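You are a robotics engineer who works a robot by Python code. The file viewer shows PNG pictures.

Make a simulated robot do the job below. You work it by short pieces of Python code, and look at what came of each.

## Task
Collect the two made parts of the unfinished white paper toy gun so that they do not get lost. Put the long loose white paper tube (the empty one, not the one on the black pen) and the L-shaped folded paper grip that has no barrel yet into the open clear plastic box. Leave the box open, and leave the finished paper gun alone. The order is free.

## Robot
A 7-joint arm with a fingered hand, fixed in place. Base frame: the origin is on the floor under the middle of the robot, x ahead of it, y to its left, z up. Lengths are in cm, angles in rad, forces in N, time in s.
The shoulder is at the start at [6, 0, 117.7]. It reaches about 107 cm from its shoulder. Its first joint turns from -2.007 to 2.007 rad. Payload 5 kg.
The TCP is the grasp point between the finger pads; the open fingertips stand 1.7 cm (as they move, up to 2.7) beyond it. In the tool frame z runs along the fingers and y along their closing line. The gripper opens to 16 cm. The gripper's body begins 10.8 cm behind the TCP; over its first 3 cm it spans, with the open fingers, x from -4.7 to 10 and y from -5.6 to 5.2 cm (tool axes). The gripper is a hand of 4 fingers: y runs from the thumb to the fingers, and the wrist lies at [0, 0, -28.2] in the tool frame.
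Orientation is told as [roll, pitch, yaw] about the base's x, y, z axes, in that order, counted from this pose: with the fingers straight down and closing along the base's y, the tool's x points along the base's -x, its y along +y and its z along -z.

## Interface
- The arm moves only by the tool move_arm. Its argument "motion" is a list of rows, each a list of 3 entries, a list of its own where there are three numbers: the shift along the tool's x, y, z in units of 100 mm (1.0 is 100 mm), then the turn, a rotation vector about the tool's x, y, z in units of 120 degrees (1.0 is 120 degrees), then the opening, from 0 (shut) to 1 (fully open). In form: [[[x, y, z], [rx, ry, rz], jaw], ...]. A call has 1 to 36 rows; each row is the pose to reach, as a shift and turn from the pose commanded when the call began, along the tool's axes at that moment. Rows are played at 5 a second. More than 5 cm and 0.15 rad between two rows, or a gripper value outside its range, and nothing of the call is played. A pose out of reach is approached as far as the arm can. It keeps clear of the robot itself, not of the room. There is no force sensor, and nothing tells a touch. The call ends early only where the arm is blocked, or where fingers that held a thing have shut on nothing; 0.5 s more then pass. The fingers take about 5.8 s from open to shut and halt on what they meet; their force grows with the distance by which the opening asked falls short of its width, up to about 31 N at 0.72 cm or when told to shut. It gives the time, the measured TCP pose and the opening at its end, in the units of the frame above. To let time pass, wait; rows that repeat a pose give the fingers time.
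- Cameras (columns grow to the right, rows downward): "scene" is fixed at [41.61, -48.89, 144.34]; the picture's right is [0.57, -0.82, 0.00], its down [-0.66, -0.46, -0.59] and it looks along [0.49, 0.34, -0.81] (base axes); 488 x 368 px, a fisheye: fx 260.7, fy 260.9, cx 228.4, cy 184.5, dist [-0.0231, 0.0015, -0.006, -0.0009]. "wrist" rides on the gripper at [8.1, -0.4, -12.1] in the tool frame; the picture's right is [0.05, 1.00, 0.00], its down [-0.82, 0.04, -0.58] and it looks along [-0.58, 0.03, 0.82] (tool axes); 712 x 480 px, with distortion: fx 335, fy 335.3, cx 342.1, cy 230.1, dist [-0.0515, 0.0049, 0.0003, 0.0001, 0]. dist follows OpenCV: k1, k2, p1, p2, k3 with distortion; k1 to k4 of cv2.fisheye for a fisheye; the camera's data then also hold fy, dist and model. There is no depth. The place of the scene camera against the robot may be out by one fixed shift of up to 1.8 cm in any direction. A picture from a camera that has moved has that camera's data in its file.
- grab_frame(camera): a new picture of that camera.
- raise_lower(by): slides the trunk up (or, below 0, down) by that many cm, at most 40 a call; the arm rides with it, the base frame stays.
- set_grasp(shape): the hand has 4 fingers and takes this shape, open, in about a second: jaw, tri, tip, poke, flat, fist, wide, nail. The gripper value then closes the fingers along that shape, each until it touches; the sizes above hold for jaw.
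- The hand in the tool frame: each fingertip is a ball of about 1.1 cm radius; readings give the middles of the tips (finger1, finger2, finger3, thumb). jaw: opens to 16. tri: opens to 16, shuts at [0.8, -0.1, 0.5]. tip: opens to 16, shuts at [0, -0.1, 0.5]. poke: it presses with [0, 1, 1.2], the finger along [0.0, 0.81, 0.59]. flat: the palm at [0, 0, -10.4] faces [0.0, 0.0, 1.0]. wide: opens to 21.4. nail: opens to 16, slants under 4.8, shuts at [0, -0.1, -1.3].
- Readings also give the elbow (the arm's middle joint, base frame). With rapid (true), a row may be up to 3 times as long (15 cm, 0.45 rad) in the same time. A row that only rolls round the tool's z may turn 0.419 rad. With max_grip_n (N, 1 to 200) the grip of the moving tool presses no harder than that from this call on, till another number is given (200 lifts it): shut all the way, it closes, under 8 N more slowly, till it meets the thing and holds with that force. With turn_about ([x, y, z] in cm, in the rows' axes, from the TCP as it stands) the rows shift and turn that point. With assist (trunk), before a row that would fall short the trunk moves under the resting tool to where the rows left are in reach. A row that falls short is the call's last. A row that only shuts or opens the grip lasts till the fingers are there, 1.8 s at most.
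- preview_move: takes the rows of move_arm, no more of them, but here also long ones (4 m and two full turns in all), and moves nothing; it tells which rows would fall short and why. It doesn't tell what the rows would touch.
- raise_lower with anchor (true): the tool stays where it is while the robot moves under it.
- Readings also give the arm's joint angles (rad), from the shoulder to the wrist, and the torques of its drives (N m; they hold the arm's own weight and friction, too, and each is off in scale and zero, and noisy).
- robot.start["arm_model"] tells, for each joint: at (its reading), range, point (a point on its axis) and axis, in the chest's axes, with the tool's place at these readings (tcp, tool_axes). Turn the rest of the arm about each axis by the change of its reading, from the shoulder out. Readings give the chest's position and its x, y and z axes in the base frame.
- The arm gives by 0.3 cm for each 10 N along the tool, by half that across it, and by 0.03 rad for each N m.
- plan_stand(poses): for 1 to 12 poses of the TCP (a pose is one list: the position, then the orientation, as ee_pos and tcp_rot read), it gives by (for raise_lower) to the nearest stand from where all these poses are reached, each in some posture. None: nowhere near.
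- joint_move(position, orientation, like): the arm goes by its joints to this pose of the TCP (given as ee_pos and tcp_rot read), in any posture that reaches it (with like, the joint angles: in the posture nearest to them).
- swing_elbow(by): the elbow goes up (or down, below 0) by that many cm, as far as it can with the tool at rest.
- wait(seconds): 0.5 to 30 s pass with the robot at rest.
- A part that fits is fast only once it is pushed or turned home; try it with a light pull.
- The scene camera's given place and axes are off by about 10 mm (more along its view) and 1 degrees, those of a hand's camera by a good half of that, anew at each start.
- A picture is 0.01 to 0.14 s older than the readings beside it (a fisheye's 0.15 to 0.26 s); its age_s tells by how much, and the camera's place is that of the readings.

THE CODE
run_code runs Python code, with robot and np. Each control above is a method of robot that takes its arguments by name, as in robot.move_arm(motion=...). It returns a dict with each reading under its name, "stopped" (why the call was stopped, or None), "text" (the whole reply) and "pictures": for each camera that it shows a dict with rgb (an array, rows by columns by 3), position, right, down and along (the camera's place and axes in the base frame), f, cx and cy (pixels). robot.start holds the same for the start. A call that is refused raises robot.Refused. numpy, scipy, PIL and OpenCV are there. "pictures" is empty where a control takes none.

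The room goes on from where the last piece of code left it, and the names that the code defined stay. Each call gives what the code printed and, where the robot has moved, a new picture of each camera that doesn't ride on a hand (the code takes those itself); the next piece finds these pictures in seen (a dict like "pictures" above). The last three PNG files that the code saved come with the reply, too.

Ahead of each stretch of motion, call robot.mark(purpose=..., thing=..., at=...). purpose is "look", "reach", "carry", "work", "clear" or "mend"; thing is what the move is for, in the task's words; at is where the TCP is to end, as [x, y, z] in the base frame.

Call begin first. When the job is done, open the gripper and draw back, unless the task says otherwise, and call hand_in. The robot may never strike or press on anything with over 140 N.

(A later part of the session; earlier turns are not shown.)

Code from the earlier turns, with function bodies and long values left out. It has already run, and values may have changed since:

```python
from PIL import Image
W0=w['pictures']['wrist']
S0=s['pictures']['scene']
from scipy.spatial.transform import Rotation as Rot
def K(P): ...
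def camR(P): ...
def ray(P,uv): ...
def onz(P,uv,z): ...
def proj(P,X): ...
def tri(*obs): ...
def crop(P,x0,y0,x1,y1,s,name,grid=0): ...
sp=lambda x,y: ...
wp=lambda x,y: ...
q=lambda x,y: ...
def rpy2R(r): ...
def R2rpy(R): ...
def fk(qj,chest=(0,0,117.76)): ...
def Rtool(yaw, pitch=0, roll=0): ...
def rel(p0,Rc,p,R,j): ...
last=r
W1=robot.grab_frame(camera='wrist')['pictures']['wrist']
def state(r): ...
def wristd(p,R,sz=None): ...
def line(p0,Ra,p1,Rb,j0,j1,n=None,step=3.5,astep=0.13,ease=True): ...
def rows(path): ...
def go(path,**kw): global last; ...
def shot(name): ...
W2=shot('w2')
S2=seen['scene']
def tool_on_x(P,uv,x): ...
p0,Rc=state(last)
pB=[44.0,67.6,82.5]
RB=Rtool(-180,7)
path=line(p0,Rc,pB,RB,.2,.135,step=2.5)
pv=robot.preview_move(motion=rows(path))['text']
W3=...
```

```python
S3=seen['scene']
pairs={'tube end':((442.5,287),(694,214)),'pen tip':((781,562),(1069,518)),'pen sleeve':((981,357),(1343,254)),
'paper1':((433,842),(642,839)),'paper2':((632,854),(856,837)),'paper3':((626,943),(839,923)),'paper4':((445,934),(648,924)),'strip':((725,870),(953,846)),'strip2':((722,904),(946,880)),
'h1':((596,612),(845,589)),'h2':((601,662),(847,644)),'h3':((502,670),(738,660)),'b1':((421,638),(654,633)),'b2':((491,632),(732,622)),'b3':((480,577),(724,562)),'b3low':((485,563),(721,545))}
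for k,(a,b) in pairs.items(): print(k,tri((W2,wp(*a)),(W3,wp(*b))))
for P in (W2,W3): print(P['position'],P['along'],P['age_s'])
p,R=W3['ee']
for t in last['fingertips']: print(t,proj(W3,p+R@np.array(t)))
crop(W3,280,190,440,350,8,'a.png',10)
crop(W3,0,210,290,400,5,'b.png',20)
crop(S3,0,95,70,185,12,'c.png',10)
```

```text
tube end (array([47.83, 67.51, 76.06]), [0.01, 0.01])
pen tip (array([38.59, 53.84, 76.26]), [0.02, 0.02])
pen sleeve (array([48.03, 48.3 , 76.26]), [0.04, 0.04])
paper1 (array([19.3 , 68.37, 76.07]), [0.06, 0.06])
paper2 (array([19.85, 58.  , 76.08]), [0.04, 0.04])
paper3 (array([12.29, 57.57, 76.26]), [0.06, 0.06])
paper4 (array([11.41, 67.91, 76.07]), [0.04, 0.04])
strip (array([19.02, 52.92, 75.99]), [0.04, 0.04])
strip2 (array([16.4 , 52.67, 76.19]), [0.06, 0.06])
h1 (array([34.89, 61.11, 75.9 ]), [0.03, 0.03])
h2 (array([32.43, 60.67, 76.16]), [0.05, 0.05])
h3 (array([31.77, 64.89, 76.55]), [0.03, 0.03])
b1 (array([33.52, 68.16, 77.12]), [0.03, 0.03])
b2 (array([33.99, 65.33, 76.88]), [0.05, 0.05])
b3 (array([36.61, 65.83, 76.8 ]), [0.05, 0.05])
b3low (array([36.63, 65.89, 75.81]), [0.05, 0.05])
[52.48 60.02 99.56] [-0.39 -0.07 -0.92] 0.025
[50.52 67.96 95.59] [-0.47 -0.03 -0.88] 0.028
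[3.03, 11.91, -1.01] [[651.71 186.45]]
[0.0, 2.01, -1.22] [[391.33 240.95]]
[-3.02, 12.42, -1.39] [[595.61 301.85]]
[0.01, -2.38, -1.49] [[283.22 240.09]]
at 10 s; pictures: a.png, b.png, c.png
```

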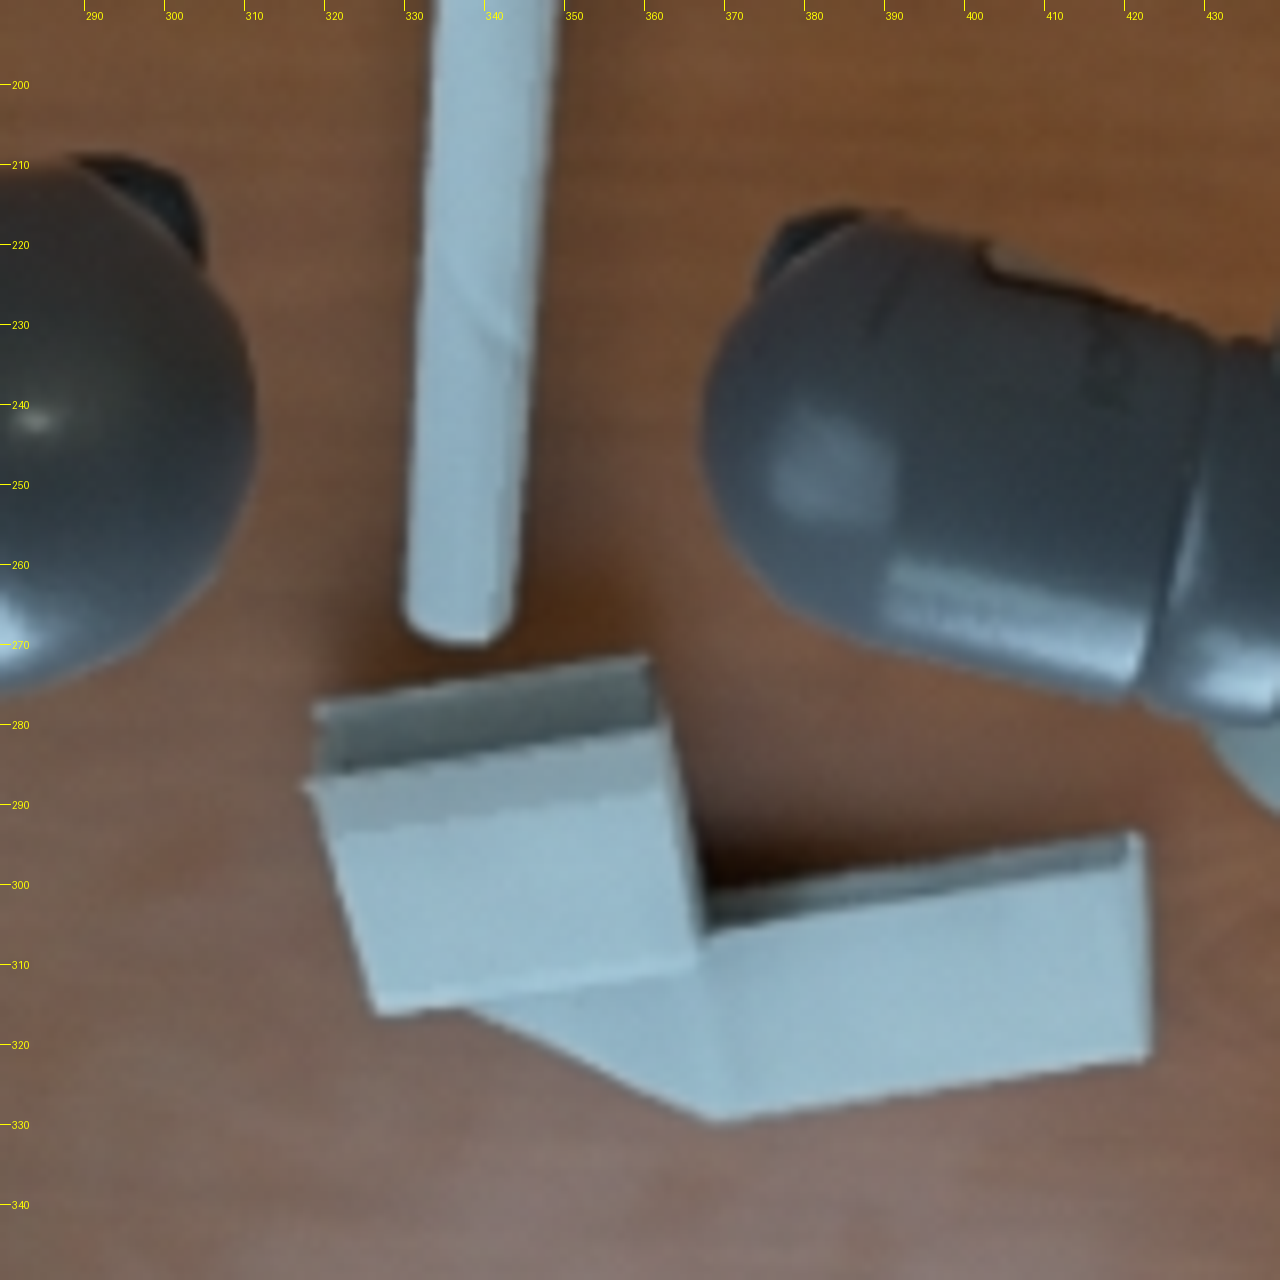

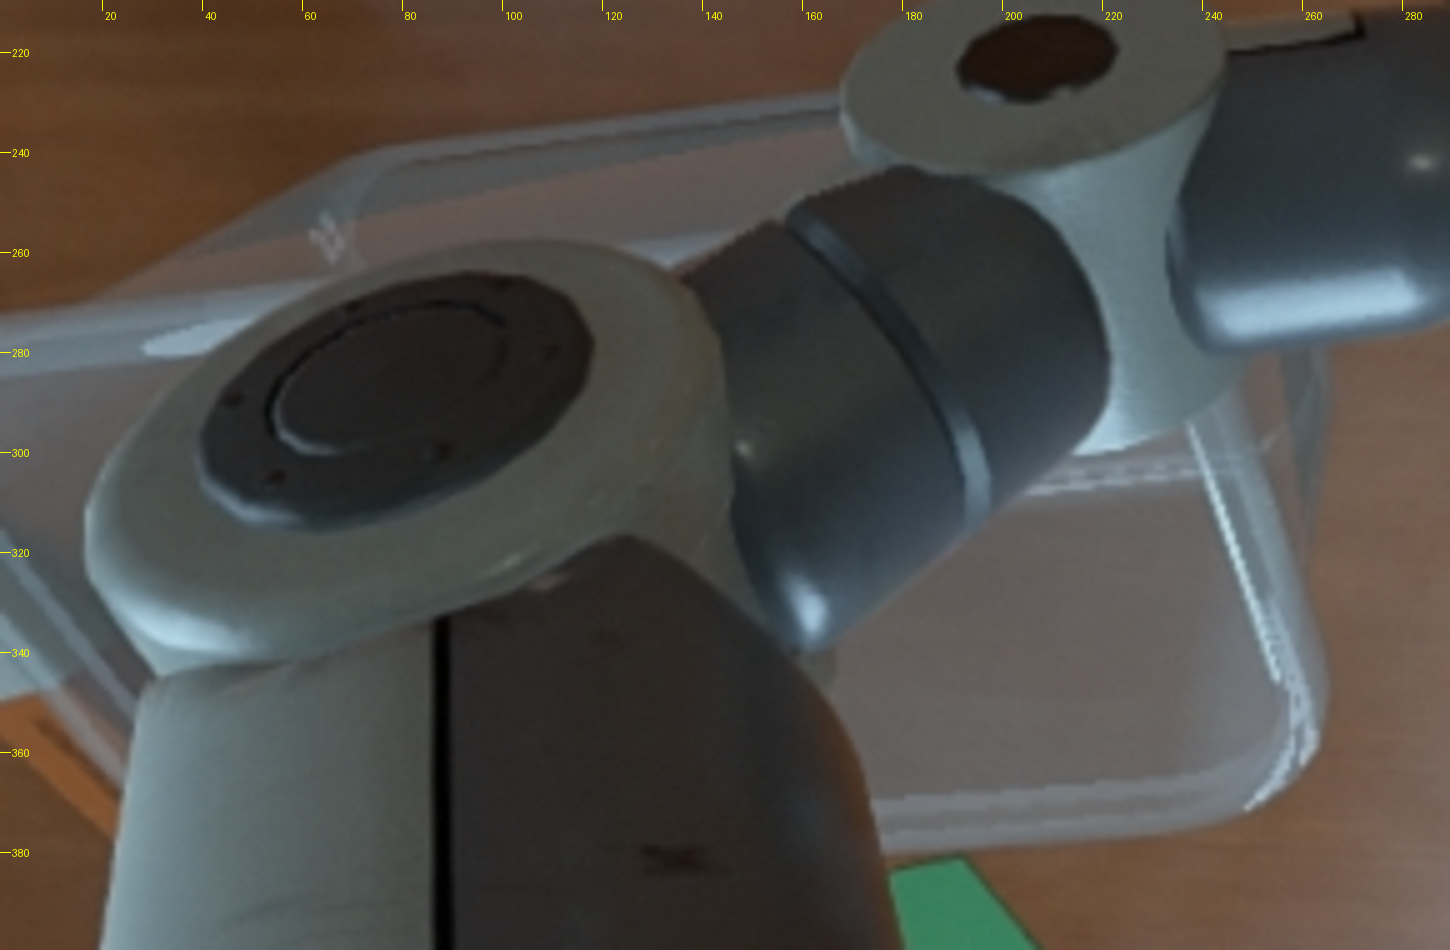

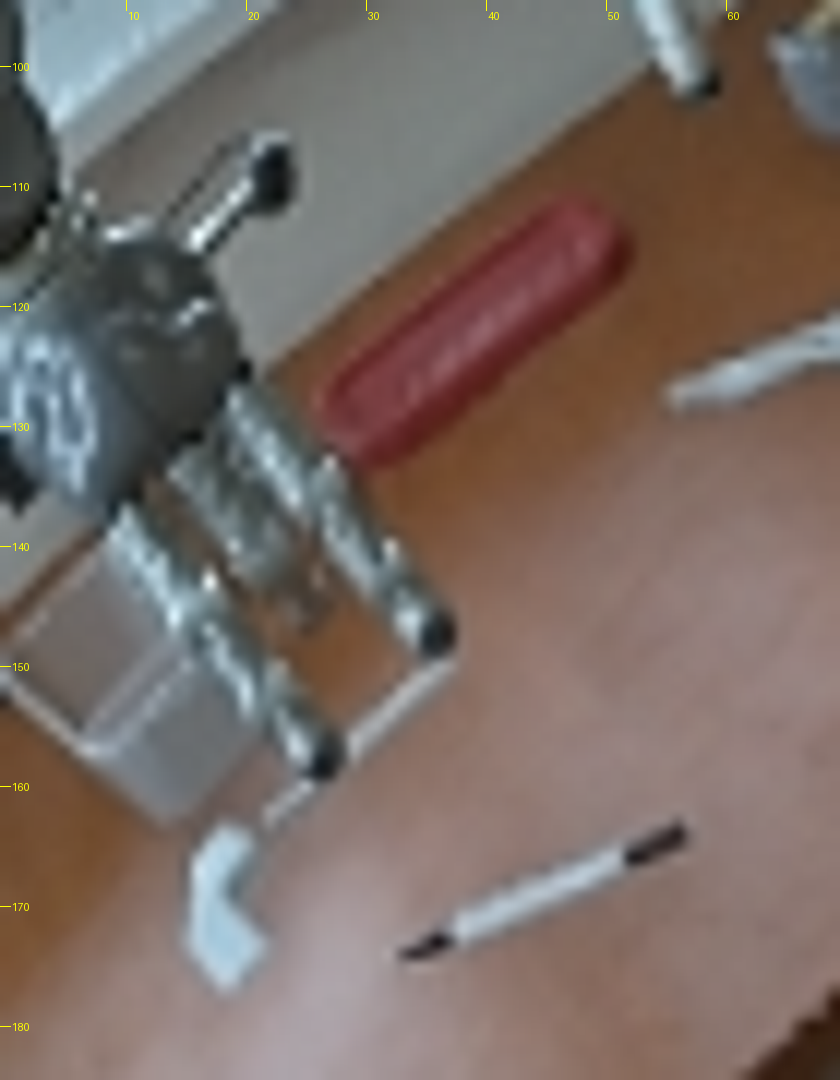

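```python
crop(W0,480,120,620,320,6,'a.png',10)
crop(W0,50,165,190,305,6,'b.png',10)
crop(W1,500,150,712,290,6,'c.png',10)
```

```text
at 10 s; pictures: a.png, b.png, c.png
```

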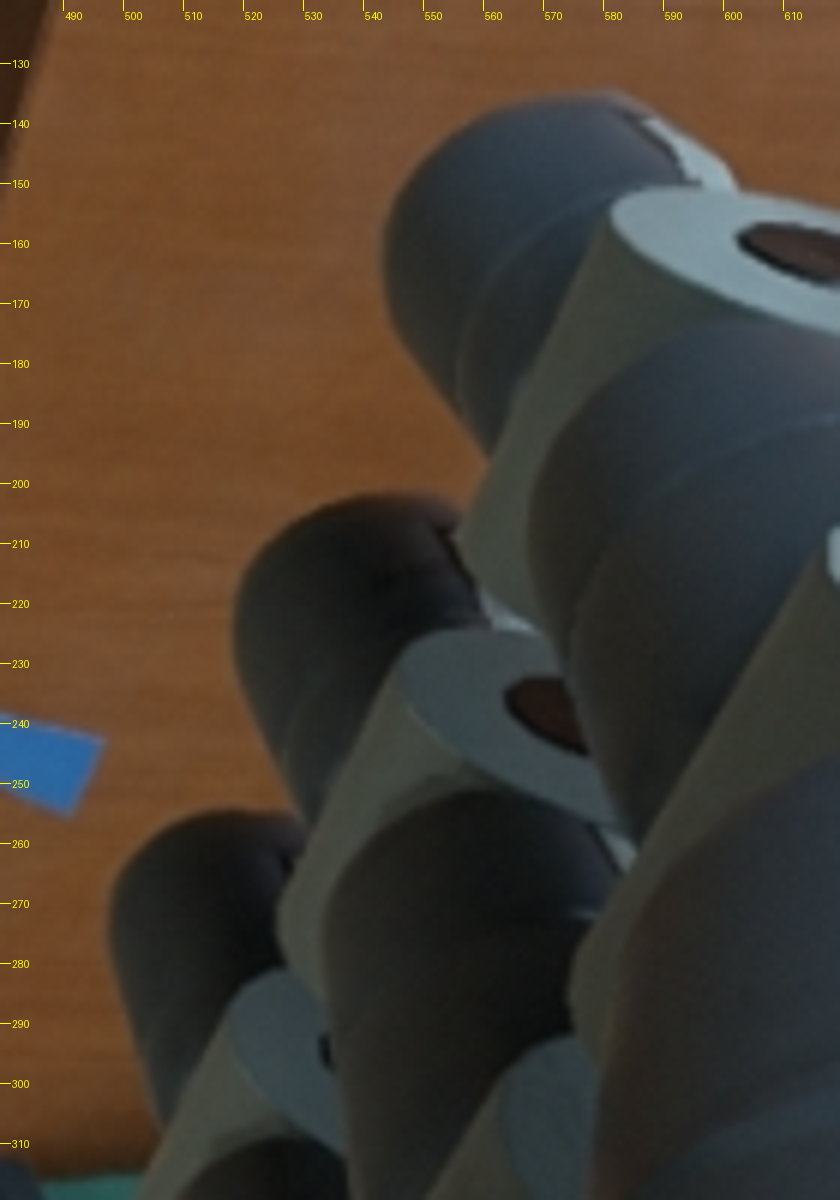

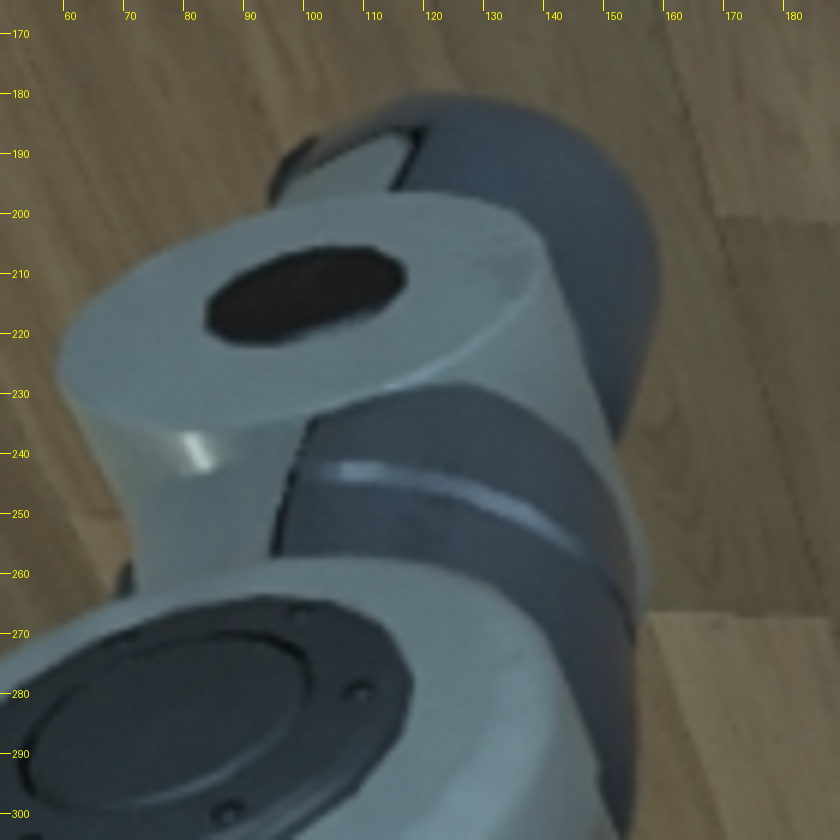

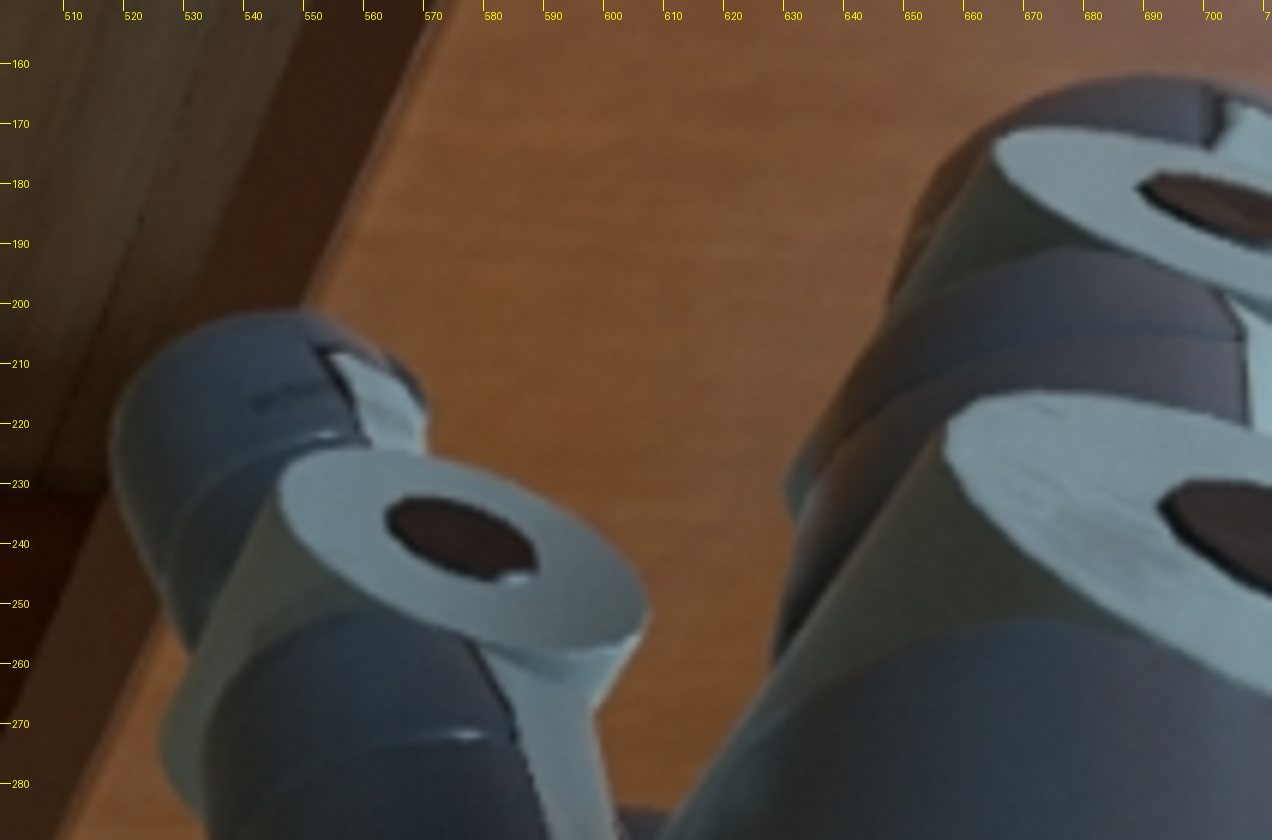

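```python
from scipy.optimize import least_squares
W0['ee']=state(robot.start); W1['ee']=(np.array([60.01,18.5,85.56]),rpy2R([0,0,-0.001]))
cp=lambda x0,y0,s:(lambda x,y:(x0+x/s-.5,y0+y/s-.5))
a_=cp(480,120,6);b_=cp(50,165,6);d_=cp(280,190,8)
balls=[(W0,[2.97,9.03,0.66],0,[a_(382,262),a_(395,195),a_(440,143),a_(500,105),a_(560,92)]),
(W0,[-0.02,9.0,0.62],0,[a_(232,628),a_(245,570),a_(285,530),a_(340,499),a_(385,491)]),
(W0,[-2.96,9.02,0.66],0,[a_(107,925),a_(120,872),a_(160,830),a_(220,809)]),
(W0,[-0.01,-9.26,0.42],1,[b_(662,275),b_(645,200),b_(600,142),b_(530,102),b_(450,90)]),
(W3,[0,2.01,-1.22],0,[d_(697,430),d_(712,350),d_(750,293),d_(720,530),d_(780,605)]),
(W3,[0.01,-2.38,-1.49],1,[d_(258,430),d_(243,330),d_(205,265),d_(218,575),d_(140,648)])]
def corr(P,x):
    Q=dict(P);Rm=camR(P);Q['position']=np.array(P['position'])+Rm@x[:3]
    Rn=Rm@Rot.from_rotvec(x[3:6]).as_matrix();Q['right'],Q['down'],Q['along']=Rn.T;return Q
feats=[]
for k,(a,b) in pairs.items():
    o=[(W2,wp(*a)),(W3,wp(*b))]
    if k=='tube end': o.append((S0,q(603,390)))
    if k=='pen tip': o.append((S0,q(522,800)))
    if k=='pen sleeve': o.append((S0,q(832,663)))
    feats.append((k,o,0.03 if k.startswith(('paper','strip')) else (0.5 if k in('tube end','pen sleeve','pen tip') else None)))
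feats+=[('blue',[(W0,wp(968,493)),(W1,(529,332.5)),(S0,sp(584,543))],.03),('purple',[(W0,wp(897,747)),(W1,(471,457)),(S0,sp(817,358))],0),('red',[(W0,wp(890,672)),(W1,(470,423)),(S0,sp(751,427))],.03),('corner',[(W0,wp(810,797)),(S0,sp(934,335))],0),('pen end',[(W0,wp(1298,6)),(W2,wp(1035,298)),(S0,q(922,626))],.5)]
def res(x):
    xw=x[:6];xs=x[6:12];zd=x[12];rr=x[13:15];out=list(xw[:3]/.4)+list(xw[3:]/.007)+list(xs[:3]/1.2)+list(xs[3:]/.012)+[(rr[0]-1.08)/.05,(rr[1]-1.27)/.05]
    for P,c,k,pts in balls:
        Q=corr(P,xw);p,R=P['ee'];C=p+R@np.array(c)
        for uv in pts:
            o,d=ray(Q,uv);out.append((np.linalg.norm(np.cross(C-o,d))-rr[k])/.12)
    for i,(k,obs,h) in enumerate(feats):
        X=x[15+3*i:18+3*i]
        for P,uv in obs:
            sc=P['model']=='fisheye'
            out+=list((proj(corr(P,xs if sc else xw),X)[0]-uv)/(0.6 if sc else 1.2))
        if h is not None: out.append((X[2]-zd-h)/.06)
    return np.array(out)
def solve():
    x0=np.r_[np.zeros(12),75.5,1.08,1.27,np.concatenate([tri(*o)[0] for k,o,h in feats])]
    so=least_squares(res,x0,x_scale='jac',loss='soft_l1');x=so.x
    sd=np.sqrt(np.diag(np.linalg.inv(so.jac.T@so.jac)))
    print('cost',so.cost,'wrist',x[:3],np.degrees(x[3:6]),'scene',x[6:9],np.degrees(x[9:12]),'desk',x[12],sd[12],x[13:15])
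    for i,(k,o,h) in enumerate(feats): print(k,x[15+3*i:18+3*i])
    return x
X=solve();CW=lambda P:corr(P,X[:6]);CS=lambda P:corr(P,X[6:12]);ZD=X[12]
print('tube',[onz(CW(W3),uv,ZD+.5) for uv in (wp(677,215),wp(711,215),d_(403,605),d_(515,610))])
print('box bottom',onz(CW(W2),(0,234),ZD),onz(CW(W2),(115,228.5),ZD),onz(CW(W2),(143,240),ZD),onz(CW(W3),(76,239),ZD),onz(CW(W3),(165,228),ZD),onz(CW(W3),(265,280),ZD))
for h in (4,5,6):
    print(h,'W2',onz(CW(W2),(0,251),ZD+h),onz(CW(W2),(75,248),ZD+h),'W3',onz(CW(W3),(0,272),ZD+h),onz(CW(W3),(145,255),ZD+h),onz(CW(W3),(249,295),ZD+h),onz(CW(W3),(264,340),ZD+h),onz(CW(W3),(235,376),ZD+h),onz(CW(W3),(180,379.5),ZD+h))
    print('   S',[onz(CS(S0),q(*p),ZD+h) for p in [(130,525),(305,335),(165,235),(-10,410)]])
```

```text
cost 12.903225559529375 wrist [ 0.12 -0.02  0.62] [ 0.27 -0.55 -0.32] scene [-0.96 -0.33  0.61] [ 0.2  -0.42 -0.68] desk 74.95800501520257 0.1741382165327605 [1.06 1.26]
tube end [47.66 67.62 75.47]
pen tip [38.39 53.9  75.46]
pen sleeve [47.86 48.37 75.45]
paper1 [18.48 68.53 74.99]
paper2 [19.2  57.99 74.99]
paper3 [11.27 57.5  74.99]
paper4 [10.49 68.05 74.99]
strip [18.59 52.9  74.99]
strip2 [15.64 52.54 74.99]
h1 [34.72 61.21 75.24]
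h2 [32.25 60.76 75.47]
h3 [31.61 64.98 75.94]
b1 [33.38 68.23 76.59]
b2 [33.83 65.41 76.28]
b3 [36.46 65.92 76.24]
b3low [36.48 65.98 75.25]
blue [79.99 39.17 74.99]
purple [111.58  41.85  74.96]
red [99.83 38.35 75.  ]
corner [121.01  34.66  74.95]
pen end [50.19 46.98 75.41]
tube [array([47.6 , 68.07, 75.46]), array([47.65, 67.13, 75.46]), array([37.04, 68.16, 75.46]), array([37.04, 67.17, 75.46])]
box bottom [37.88 86.32 74.96] [39.76 76.3  74.96] [39.05 74.11 74.96] [37.81 86.45 74.96] [39.08 79.64 74.96] [35.1  72.93 74.96]
4 W2 [38.9  82.29 78.96] [39.95 76.62 78.96] W3 [37.58 88.69 78.96] [39.45 78.84 78.96] [36.92 72.96 78.96] [33.16 72.28 78.96] [29.37 74.63 78.96] [28.61 78.8  78.96]
   S [array([32.51, 76.57, 78.96]), array([40.8 , 77.85, 78.96]), array([38.45, 91.31, 78.96]), array([29.75, 90.79, 78.96])]
5 W2 [39.57 81.17 79.96] [40.57 75.78 79.96] W3 [38.37 87.39 79.96] [40.12 78.15 79.96] [37.75 72.64 79.96] [34.22 72.   79.96] [30.67 74.21 79.96] [29.96 78.12 79.96]
   S [array([32.65, 74.66, 79.96]), array([40.81, 75.92, 79.96]), array([38.5 , 89.17, 79.96]), array([29.93, 88.66, 79.96])]
6 W2 [40.24 80.05 80.96] [41.18 74.95 80.96] W3 [39.15 86.09 80.96] [40.8  77.47 80.96] [38.58 72.32 80.96] [35.29 71.72 80.96] [31.97 73.78 80.96] [31.3  77.44 80.96]
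   S [array([32.79, 72.75, 80.96]), array([40.82, 73.99, 80.96]), array([38.55, 87.04, 80.96]), array([30.11, 86.54, 80.96])]
at 10 s; pictures: none, as the robot has not moved
```

```python
for x in (0,.3,.6): print(x,tool_on_x(CW(W3),d_(195,195),x),tool_on_x(CW(W3),d_(780,222),x))
robot.mark(purpose='reach',thing='long loose white paper tube',at=[44,67.55,75.1])
p0,Rc=state(last)
RG=Rtool(-180.3,3.5);pG=np.array([44.0,67.55,75.6])
print(wristd(pG,RG))
path=line(p0,Rc,pG,RG,.135,.135,step=1.6)
pv=robot.preview_move(motion=rows(path))['text'];print(pv)
if pv.startswith('every'):
    go(path); W4=shot('w4'); crop(W4,260,160,420,320,6,'a.png',10)
```

```text
0 [ 0.   -1.71  0.62] [0.   1.48 0.64]
0.3 [ 0.3  -1.65  0.15] [0.3  1.41 0.18]
0.6 [ 0.6  -1.6  -0.32] [ 0.6   1.35 -0.29]
76.69003534559894
every row is in reach
fingertips at the last pose, as now bent (base frame): [[47.0, 55.7, 76.8], [44.1, 65.6, 76.9], [41.0, 55.2, 76.9], [44.1, 70.0, 77.1]]
time_s: 12.3
ee_pos: [44.08, 67.6, 75.67]
tcp_rot: [0.002, 0.062, 3.142]
opening: 2.12
shape: nail
fingertips: [[3.04, 12.33, -1.29], [0.02, 2.11, -1.16], [-3.02, 12.49, -1.51], [0.01, -2.38, -1.49]]
joint angles: [-1.237, 1.292, -0.553, 0.611, 0.049, 1.534, 2.056]
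joint torques: [0.66, -35.3, -2.43, -12.71, -0.2, -0.35, 0.08]
elbow: [20.48, 35.48, 110.23]
joints allow a turn about the tool's z of: [1.047, -5.236]
trunk travel left (down, up): [-63.6, 35.4]
chest position: [0.1, 0.2, 102.74]
chest axes: [[1.0, 0.0, 0.0], [0.0, 1.0, -0.0004], [0.0, 0.0004, 1.0]]
at 12 s; pictures: scene, w4.png, a.png
```

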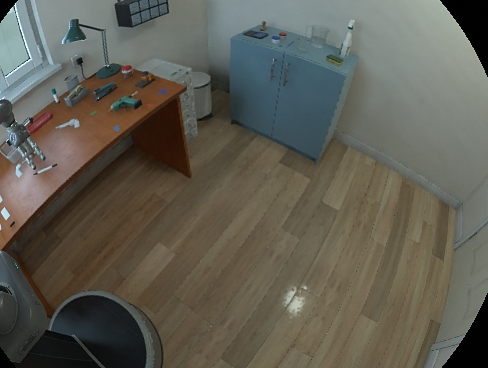

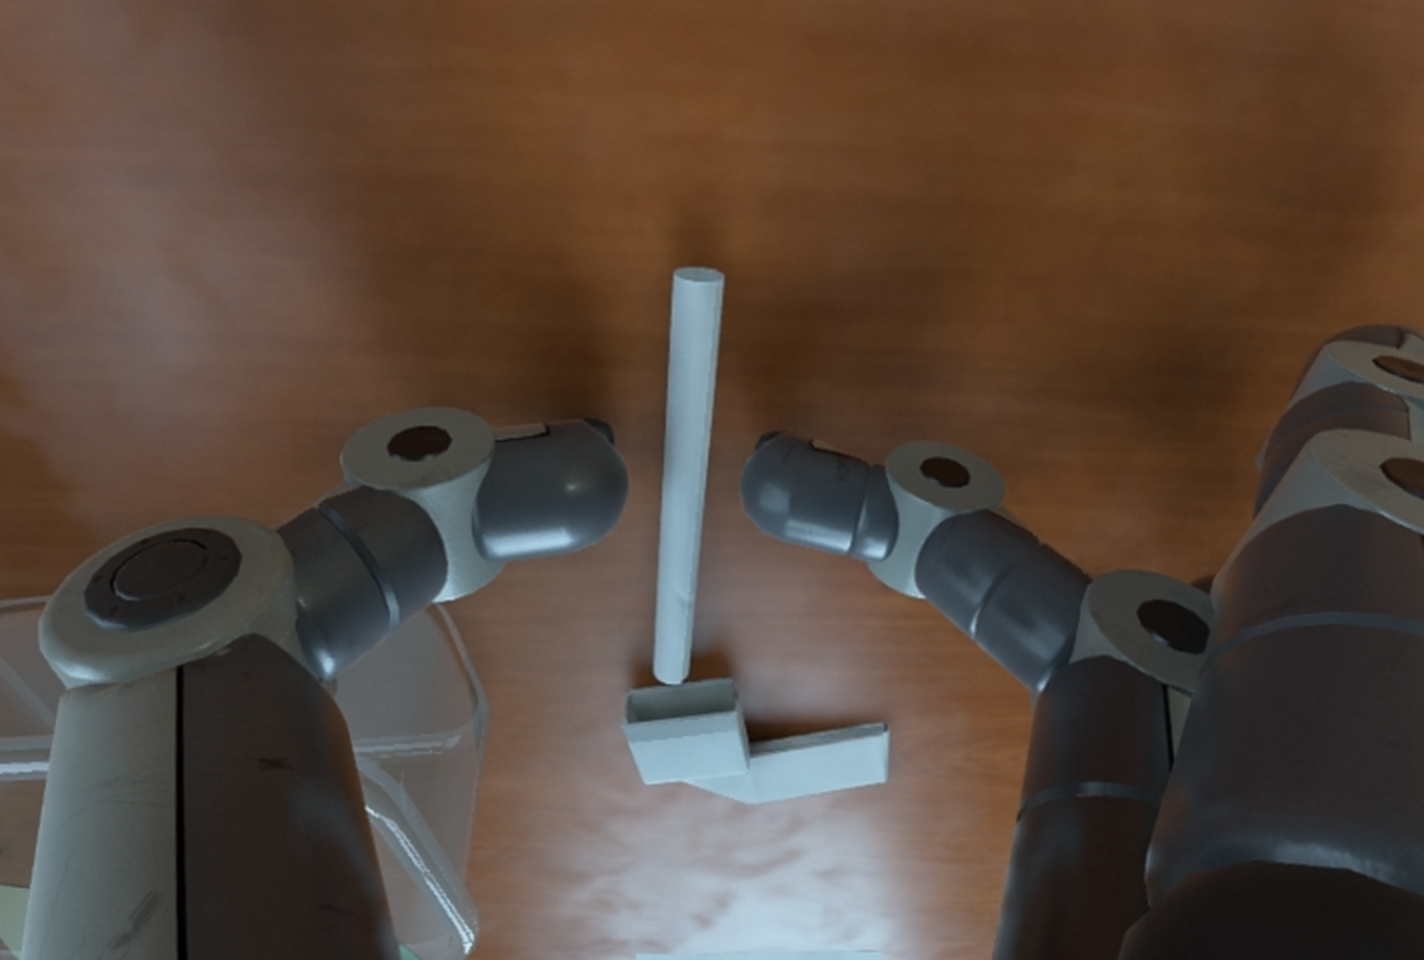

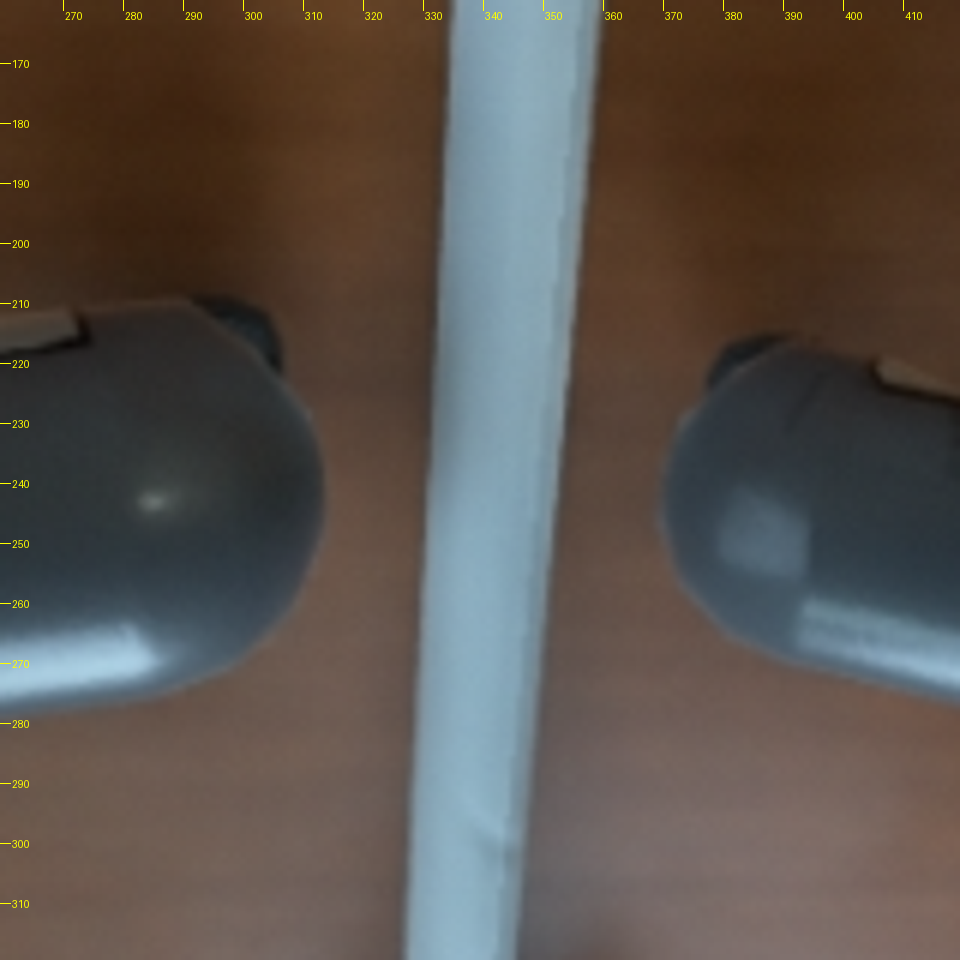

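```python
add={'tube end':(699,275),'h1':(885,723),'h2':(887,781),'h3':(750,803),'b1':(644,785),'b2':(746,772),'b3':(737,708),'b3low':(733,678),'paper1':(636,954),'paper2':(880,951)}
for k,o,h in feats:
    if k in add: o.append((W4,wp(*add[k])))
feats+=[('b4',[(W3,d_(305,785)),(W4,wp(623,724))],None),('b4low',[(W3,d_(315,708)),(W4,wp(627,691))],None),('tube near',[(W3,d_(459,607)),(W4,wp(671.5,671))],.48)]
X=solve();ZD=X[12]
```

```text
cost 18.812406150319504 wrist [0.05 0.01 0.76] [ 0.3  -0.32 -0.45] scene [-0.86 -0.37  0.63] [ 0.25 -0.41 -0.88] desk 74.77320776216978 0.1436357923208039 [1.07 1.26]
tube end [47.58 67.61 75.28]
pen tip [38.3  53.8  75.28]
pen sleeve [47.84 48.27 75.28]
paper1 [18.4  68.39 74.8 ]
paper2 [19.1  57.88 74.79]
paper3 [11.11 57.32 74.81]
paper4 [10.34 67.9  74.81]
strip [18.44 52.73 74.81]
strip2 [15.49 52.36 74.81]
h1 [34.34 61.1  74.67]
h2 [31.94 60.62 75.03]
h3 [31.22 64.91 75.45]
b1 [32.99 68.24 76.08]
b2 [33.61 65.34 75.95]
b3 [36.2  65.86 75.8 ]
b3low [36.25 65.92 74.83]
blue [80.1  39.36 74.81]
purple [111.78  42.17  74.78]
red [99.99 38.61 74.81]
corner [121.23  35.01  74.77]
pen end [50.16 46.97 75.25]
b4 [35.17 68.9  75.64]
b4low [35.22 68.88 74.55]
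tube near [36.93 67.63 75.25]
at 12 s; pictures: none, as the robot has not moved
```

```python
p0,Rc=state(last)
go([(p0+[0,0,-.5],Rc,.135),(p0+[0,0,-.9],Rc,.135)])
W5=shot('w5'); crop(W5,260,160,420,320,6,'a.png',10)
```

```text
time_s: 13.0
ee_pos: [44.15, 67.74, 74.85]
tcp_rot: [0.001, 0.062, 3.142]
opening: 2.19
shape: nail
fingertips: [[3.04, 12.33, -1.29], [0.02, 2.11, -1.16], [-3.02, 12.49, -1.51], [0.01, -2.38, -1.49]]
joint angles: [-1.232, 1.307, -0.552, 0.599, 0.052, 1.525, 2.061]
joint torques: [1.38, -33.15, -2.41, -12.37, -0.37, -0.34, 0.08]
elbow: [20.52, 35.37, 109.39]
joints allow a turn about the tool's z of: [1.047, -5.236]
trunk travel left (down, up): [-63.6, 35.4]
chest position: [0.1, 0.18, 102.75]
chest axes: [[1.0, 0.0, 0.0], [0.0, 1.0, -0.0001], [0.0, 0.0001, 1.0]]
at 13 s; pictures: scene, w5.png, a.png
```

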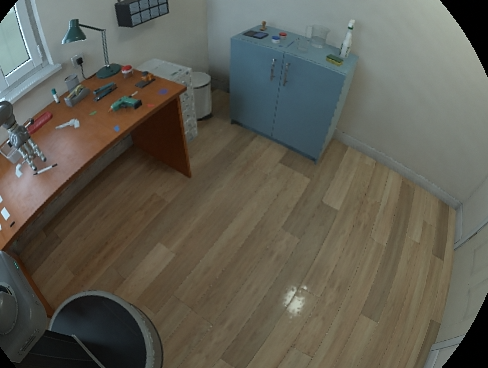

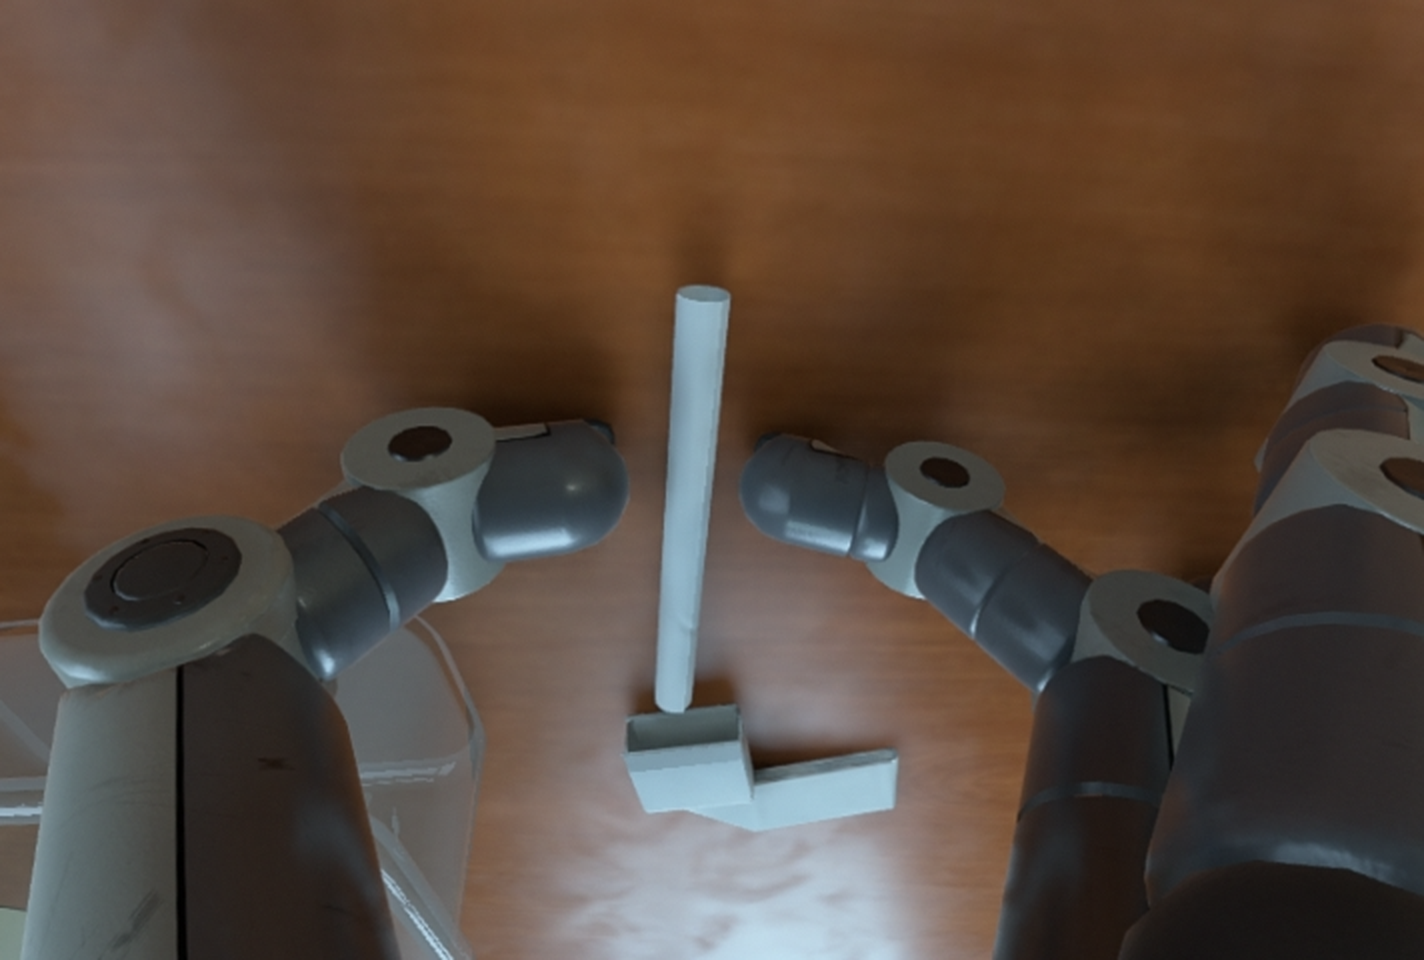

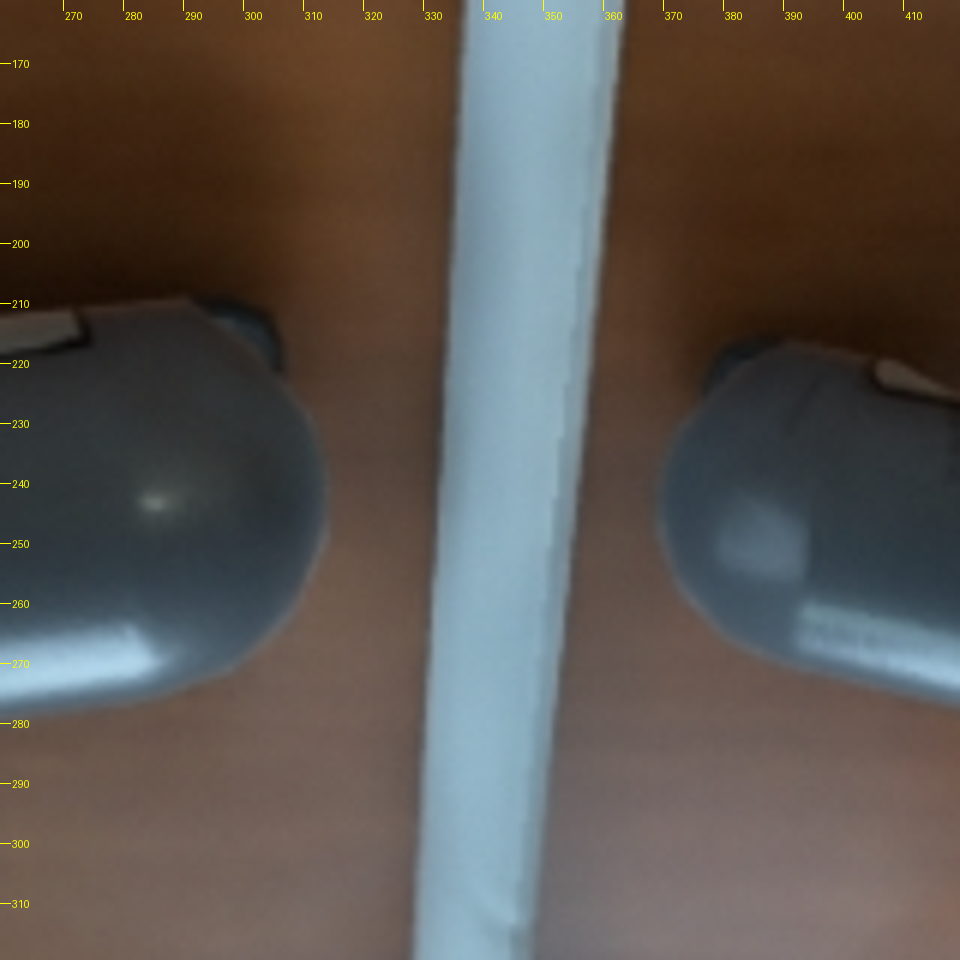

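```python
last=robot.move_arm(motion=[[[0,0,0],[0,0,0],0]],max_grip_n=5);print(last['text'])
W6=shot('w6'); crop(W6,260,160,420,320,6,'a.png',10)
```

```text
time_s: 14.7
ee_pos: [44.16, 67.54, 74.95]
tcp_rot: [0.011, 0.06, 3.141]
opening: 0.26
shape: nail
fingertips: [[3.03, 11.4, -0.56], [0.0, 1.0, -1.25], [-3.09, 11.88, -1.04], [0.01, -1.49, -1.38]]
joint angles: [-1.232, 1.312, -0.555, 0.586, 0.042, 1.545, 2.059]
joint torques: [0.82, -30.79, -1.05, -11.7, 0.47, -0.7, 0.04]
elbow: [20.79, 35.26, 109.01]
joints allow a turn about the tool's z of: [1.047, -5.236]
trunk travel left (down, up): [-63.6, 35.4]
chest position: [0.08, 0.15, 102.75]
chest axes: [[1.0, -0.0001, 0.0002], [0.0001, 1.0, 0.0001], [-0.0002, -0.0001, 1.0]]
at 15 s; pictures: scene, w6.png, a.png
```

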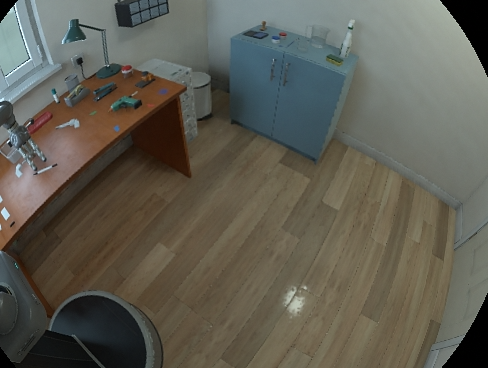

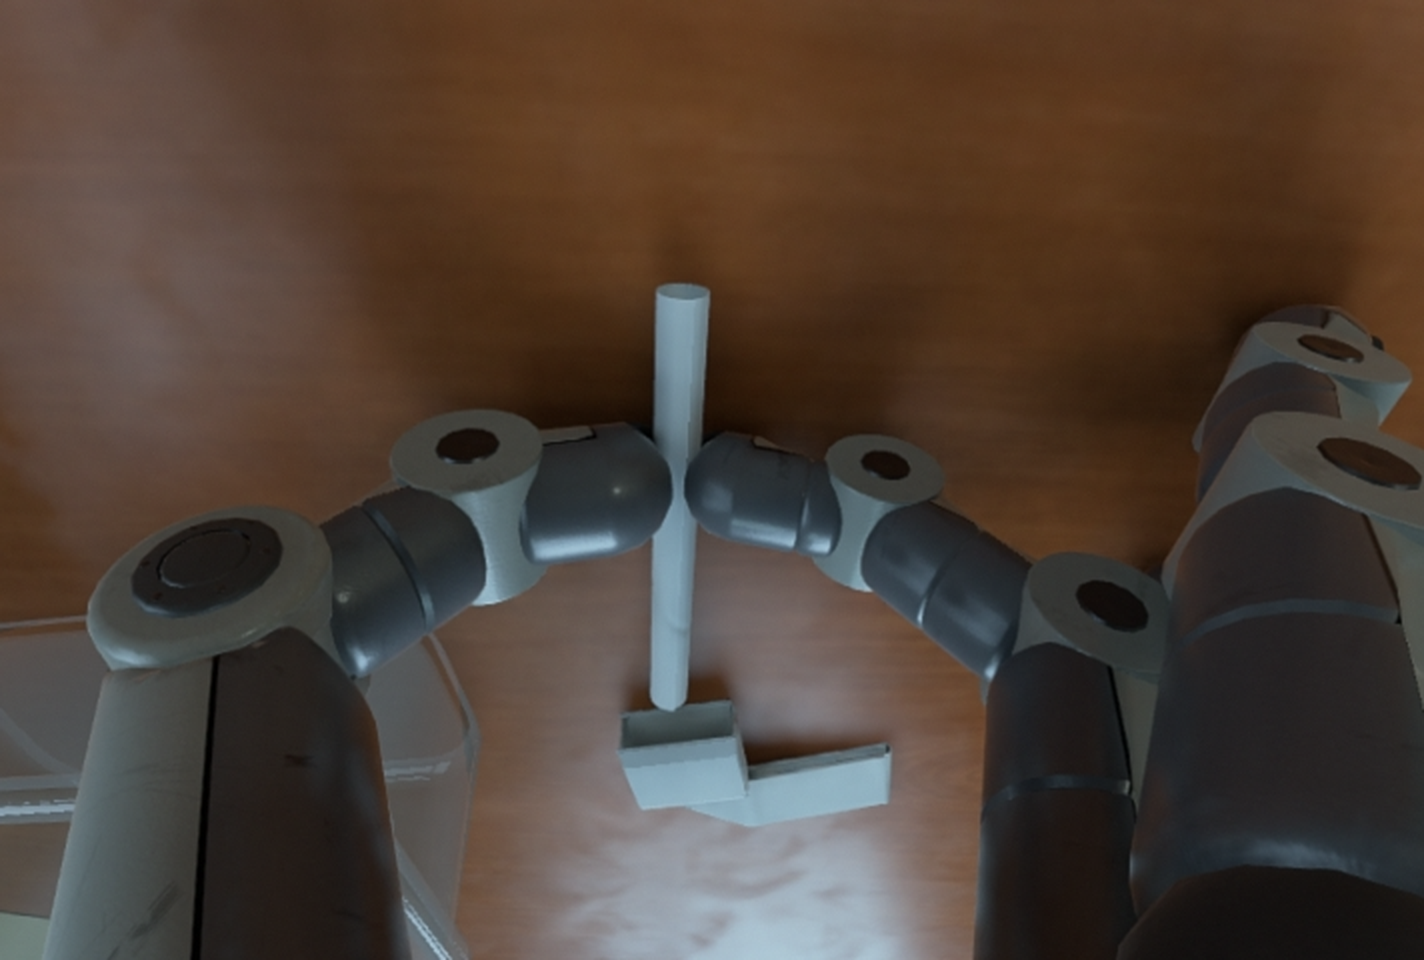

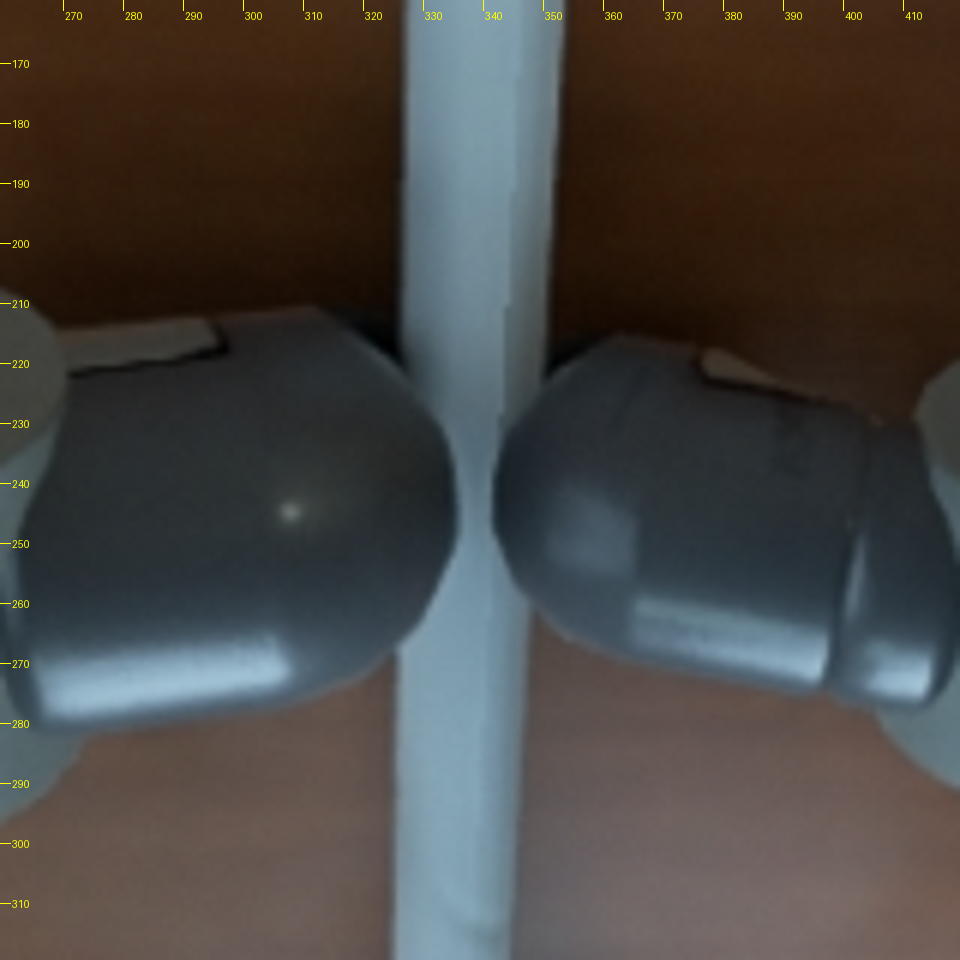

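```python
robot.mark(purpose='carry',thing='long loose white paper tube',at=[35,80,81])
p0,Rc=state(last)
go([(p0+[0,0,.8*i],Rc,0) for i in range(1,5)])
W7=shot('w7')
```

```text
time_s: 16.0
ee_pos: [44.26, 67.54, 77.97]
tcp_rot: [0.0, 0.061, 3.142]
opening: 0.14
shape: nail
fingertips: [[3.02, 10.09, 0.18], [0.0, 1.0, -1.25], [-3.04, 10.18, 0.09], [0.01, -1.49, -1.38]]
joint angles: [-1.234, 1.271, -0.56, 0.595, 0.028, 1.58, 2.04]
joint torques: [1.4, -34.55, -2.35, -13.22, -0.27, -0.19, -0.02]
elbow: [20.47, 35.04, 111.02]
joints allow a turn about the tool's z of: [1.047, -5.236]
trunk travel left (down, up): [-63.6, 35.4]
chest position: [0.11, 0.2, 102.74]
chest axes: [[1.0, 0.0001, -0.0001], [-0.0001, 1.0, -0.0004], [0.0001, 0.0004, 1.0]]
at 16 s; pictures: scene, w7.png
```

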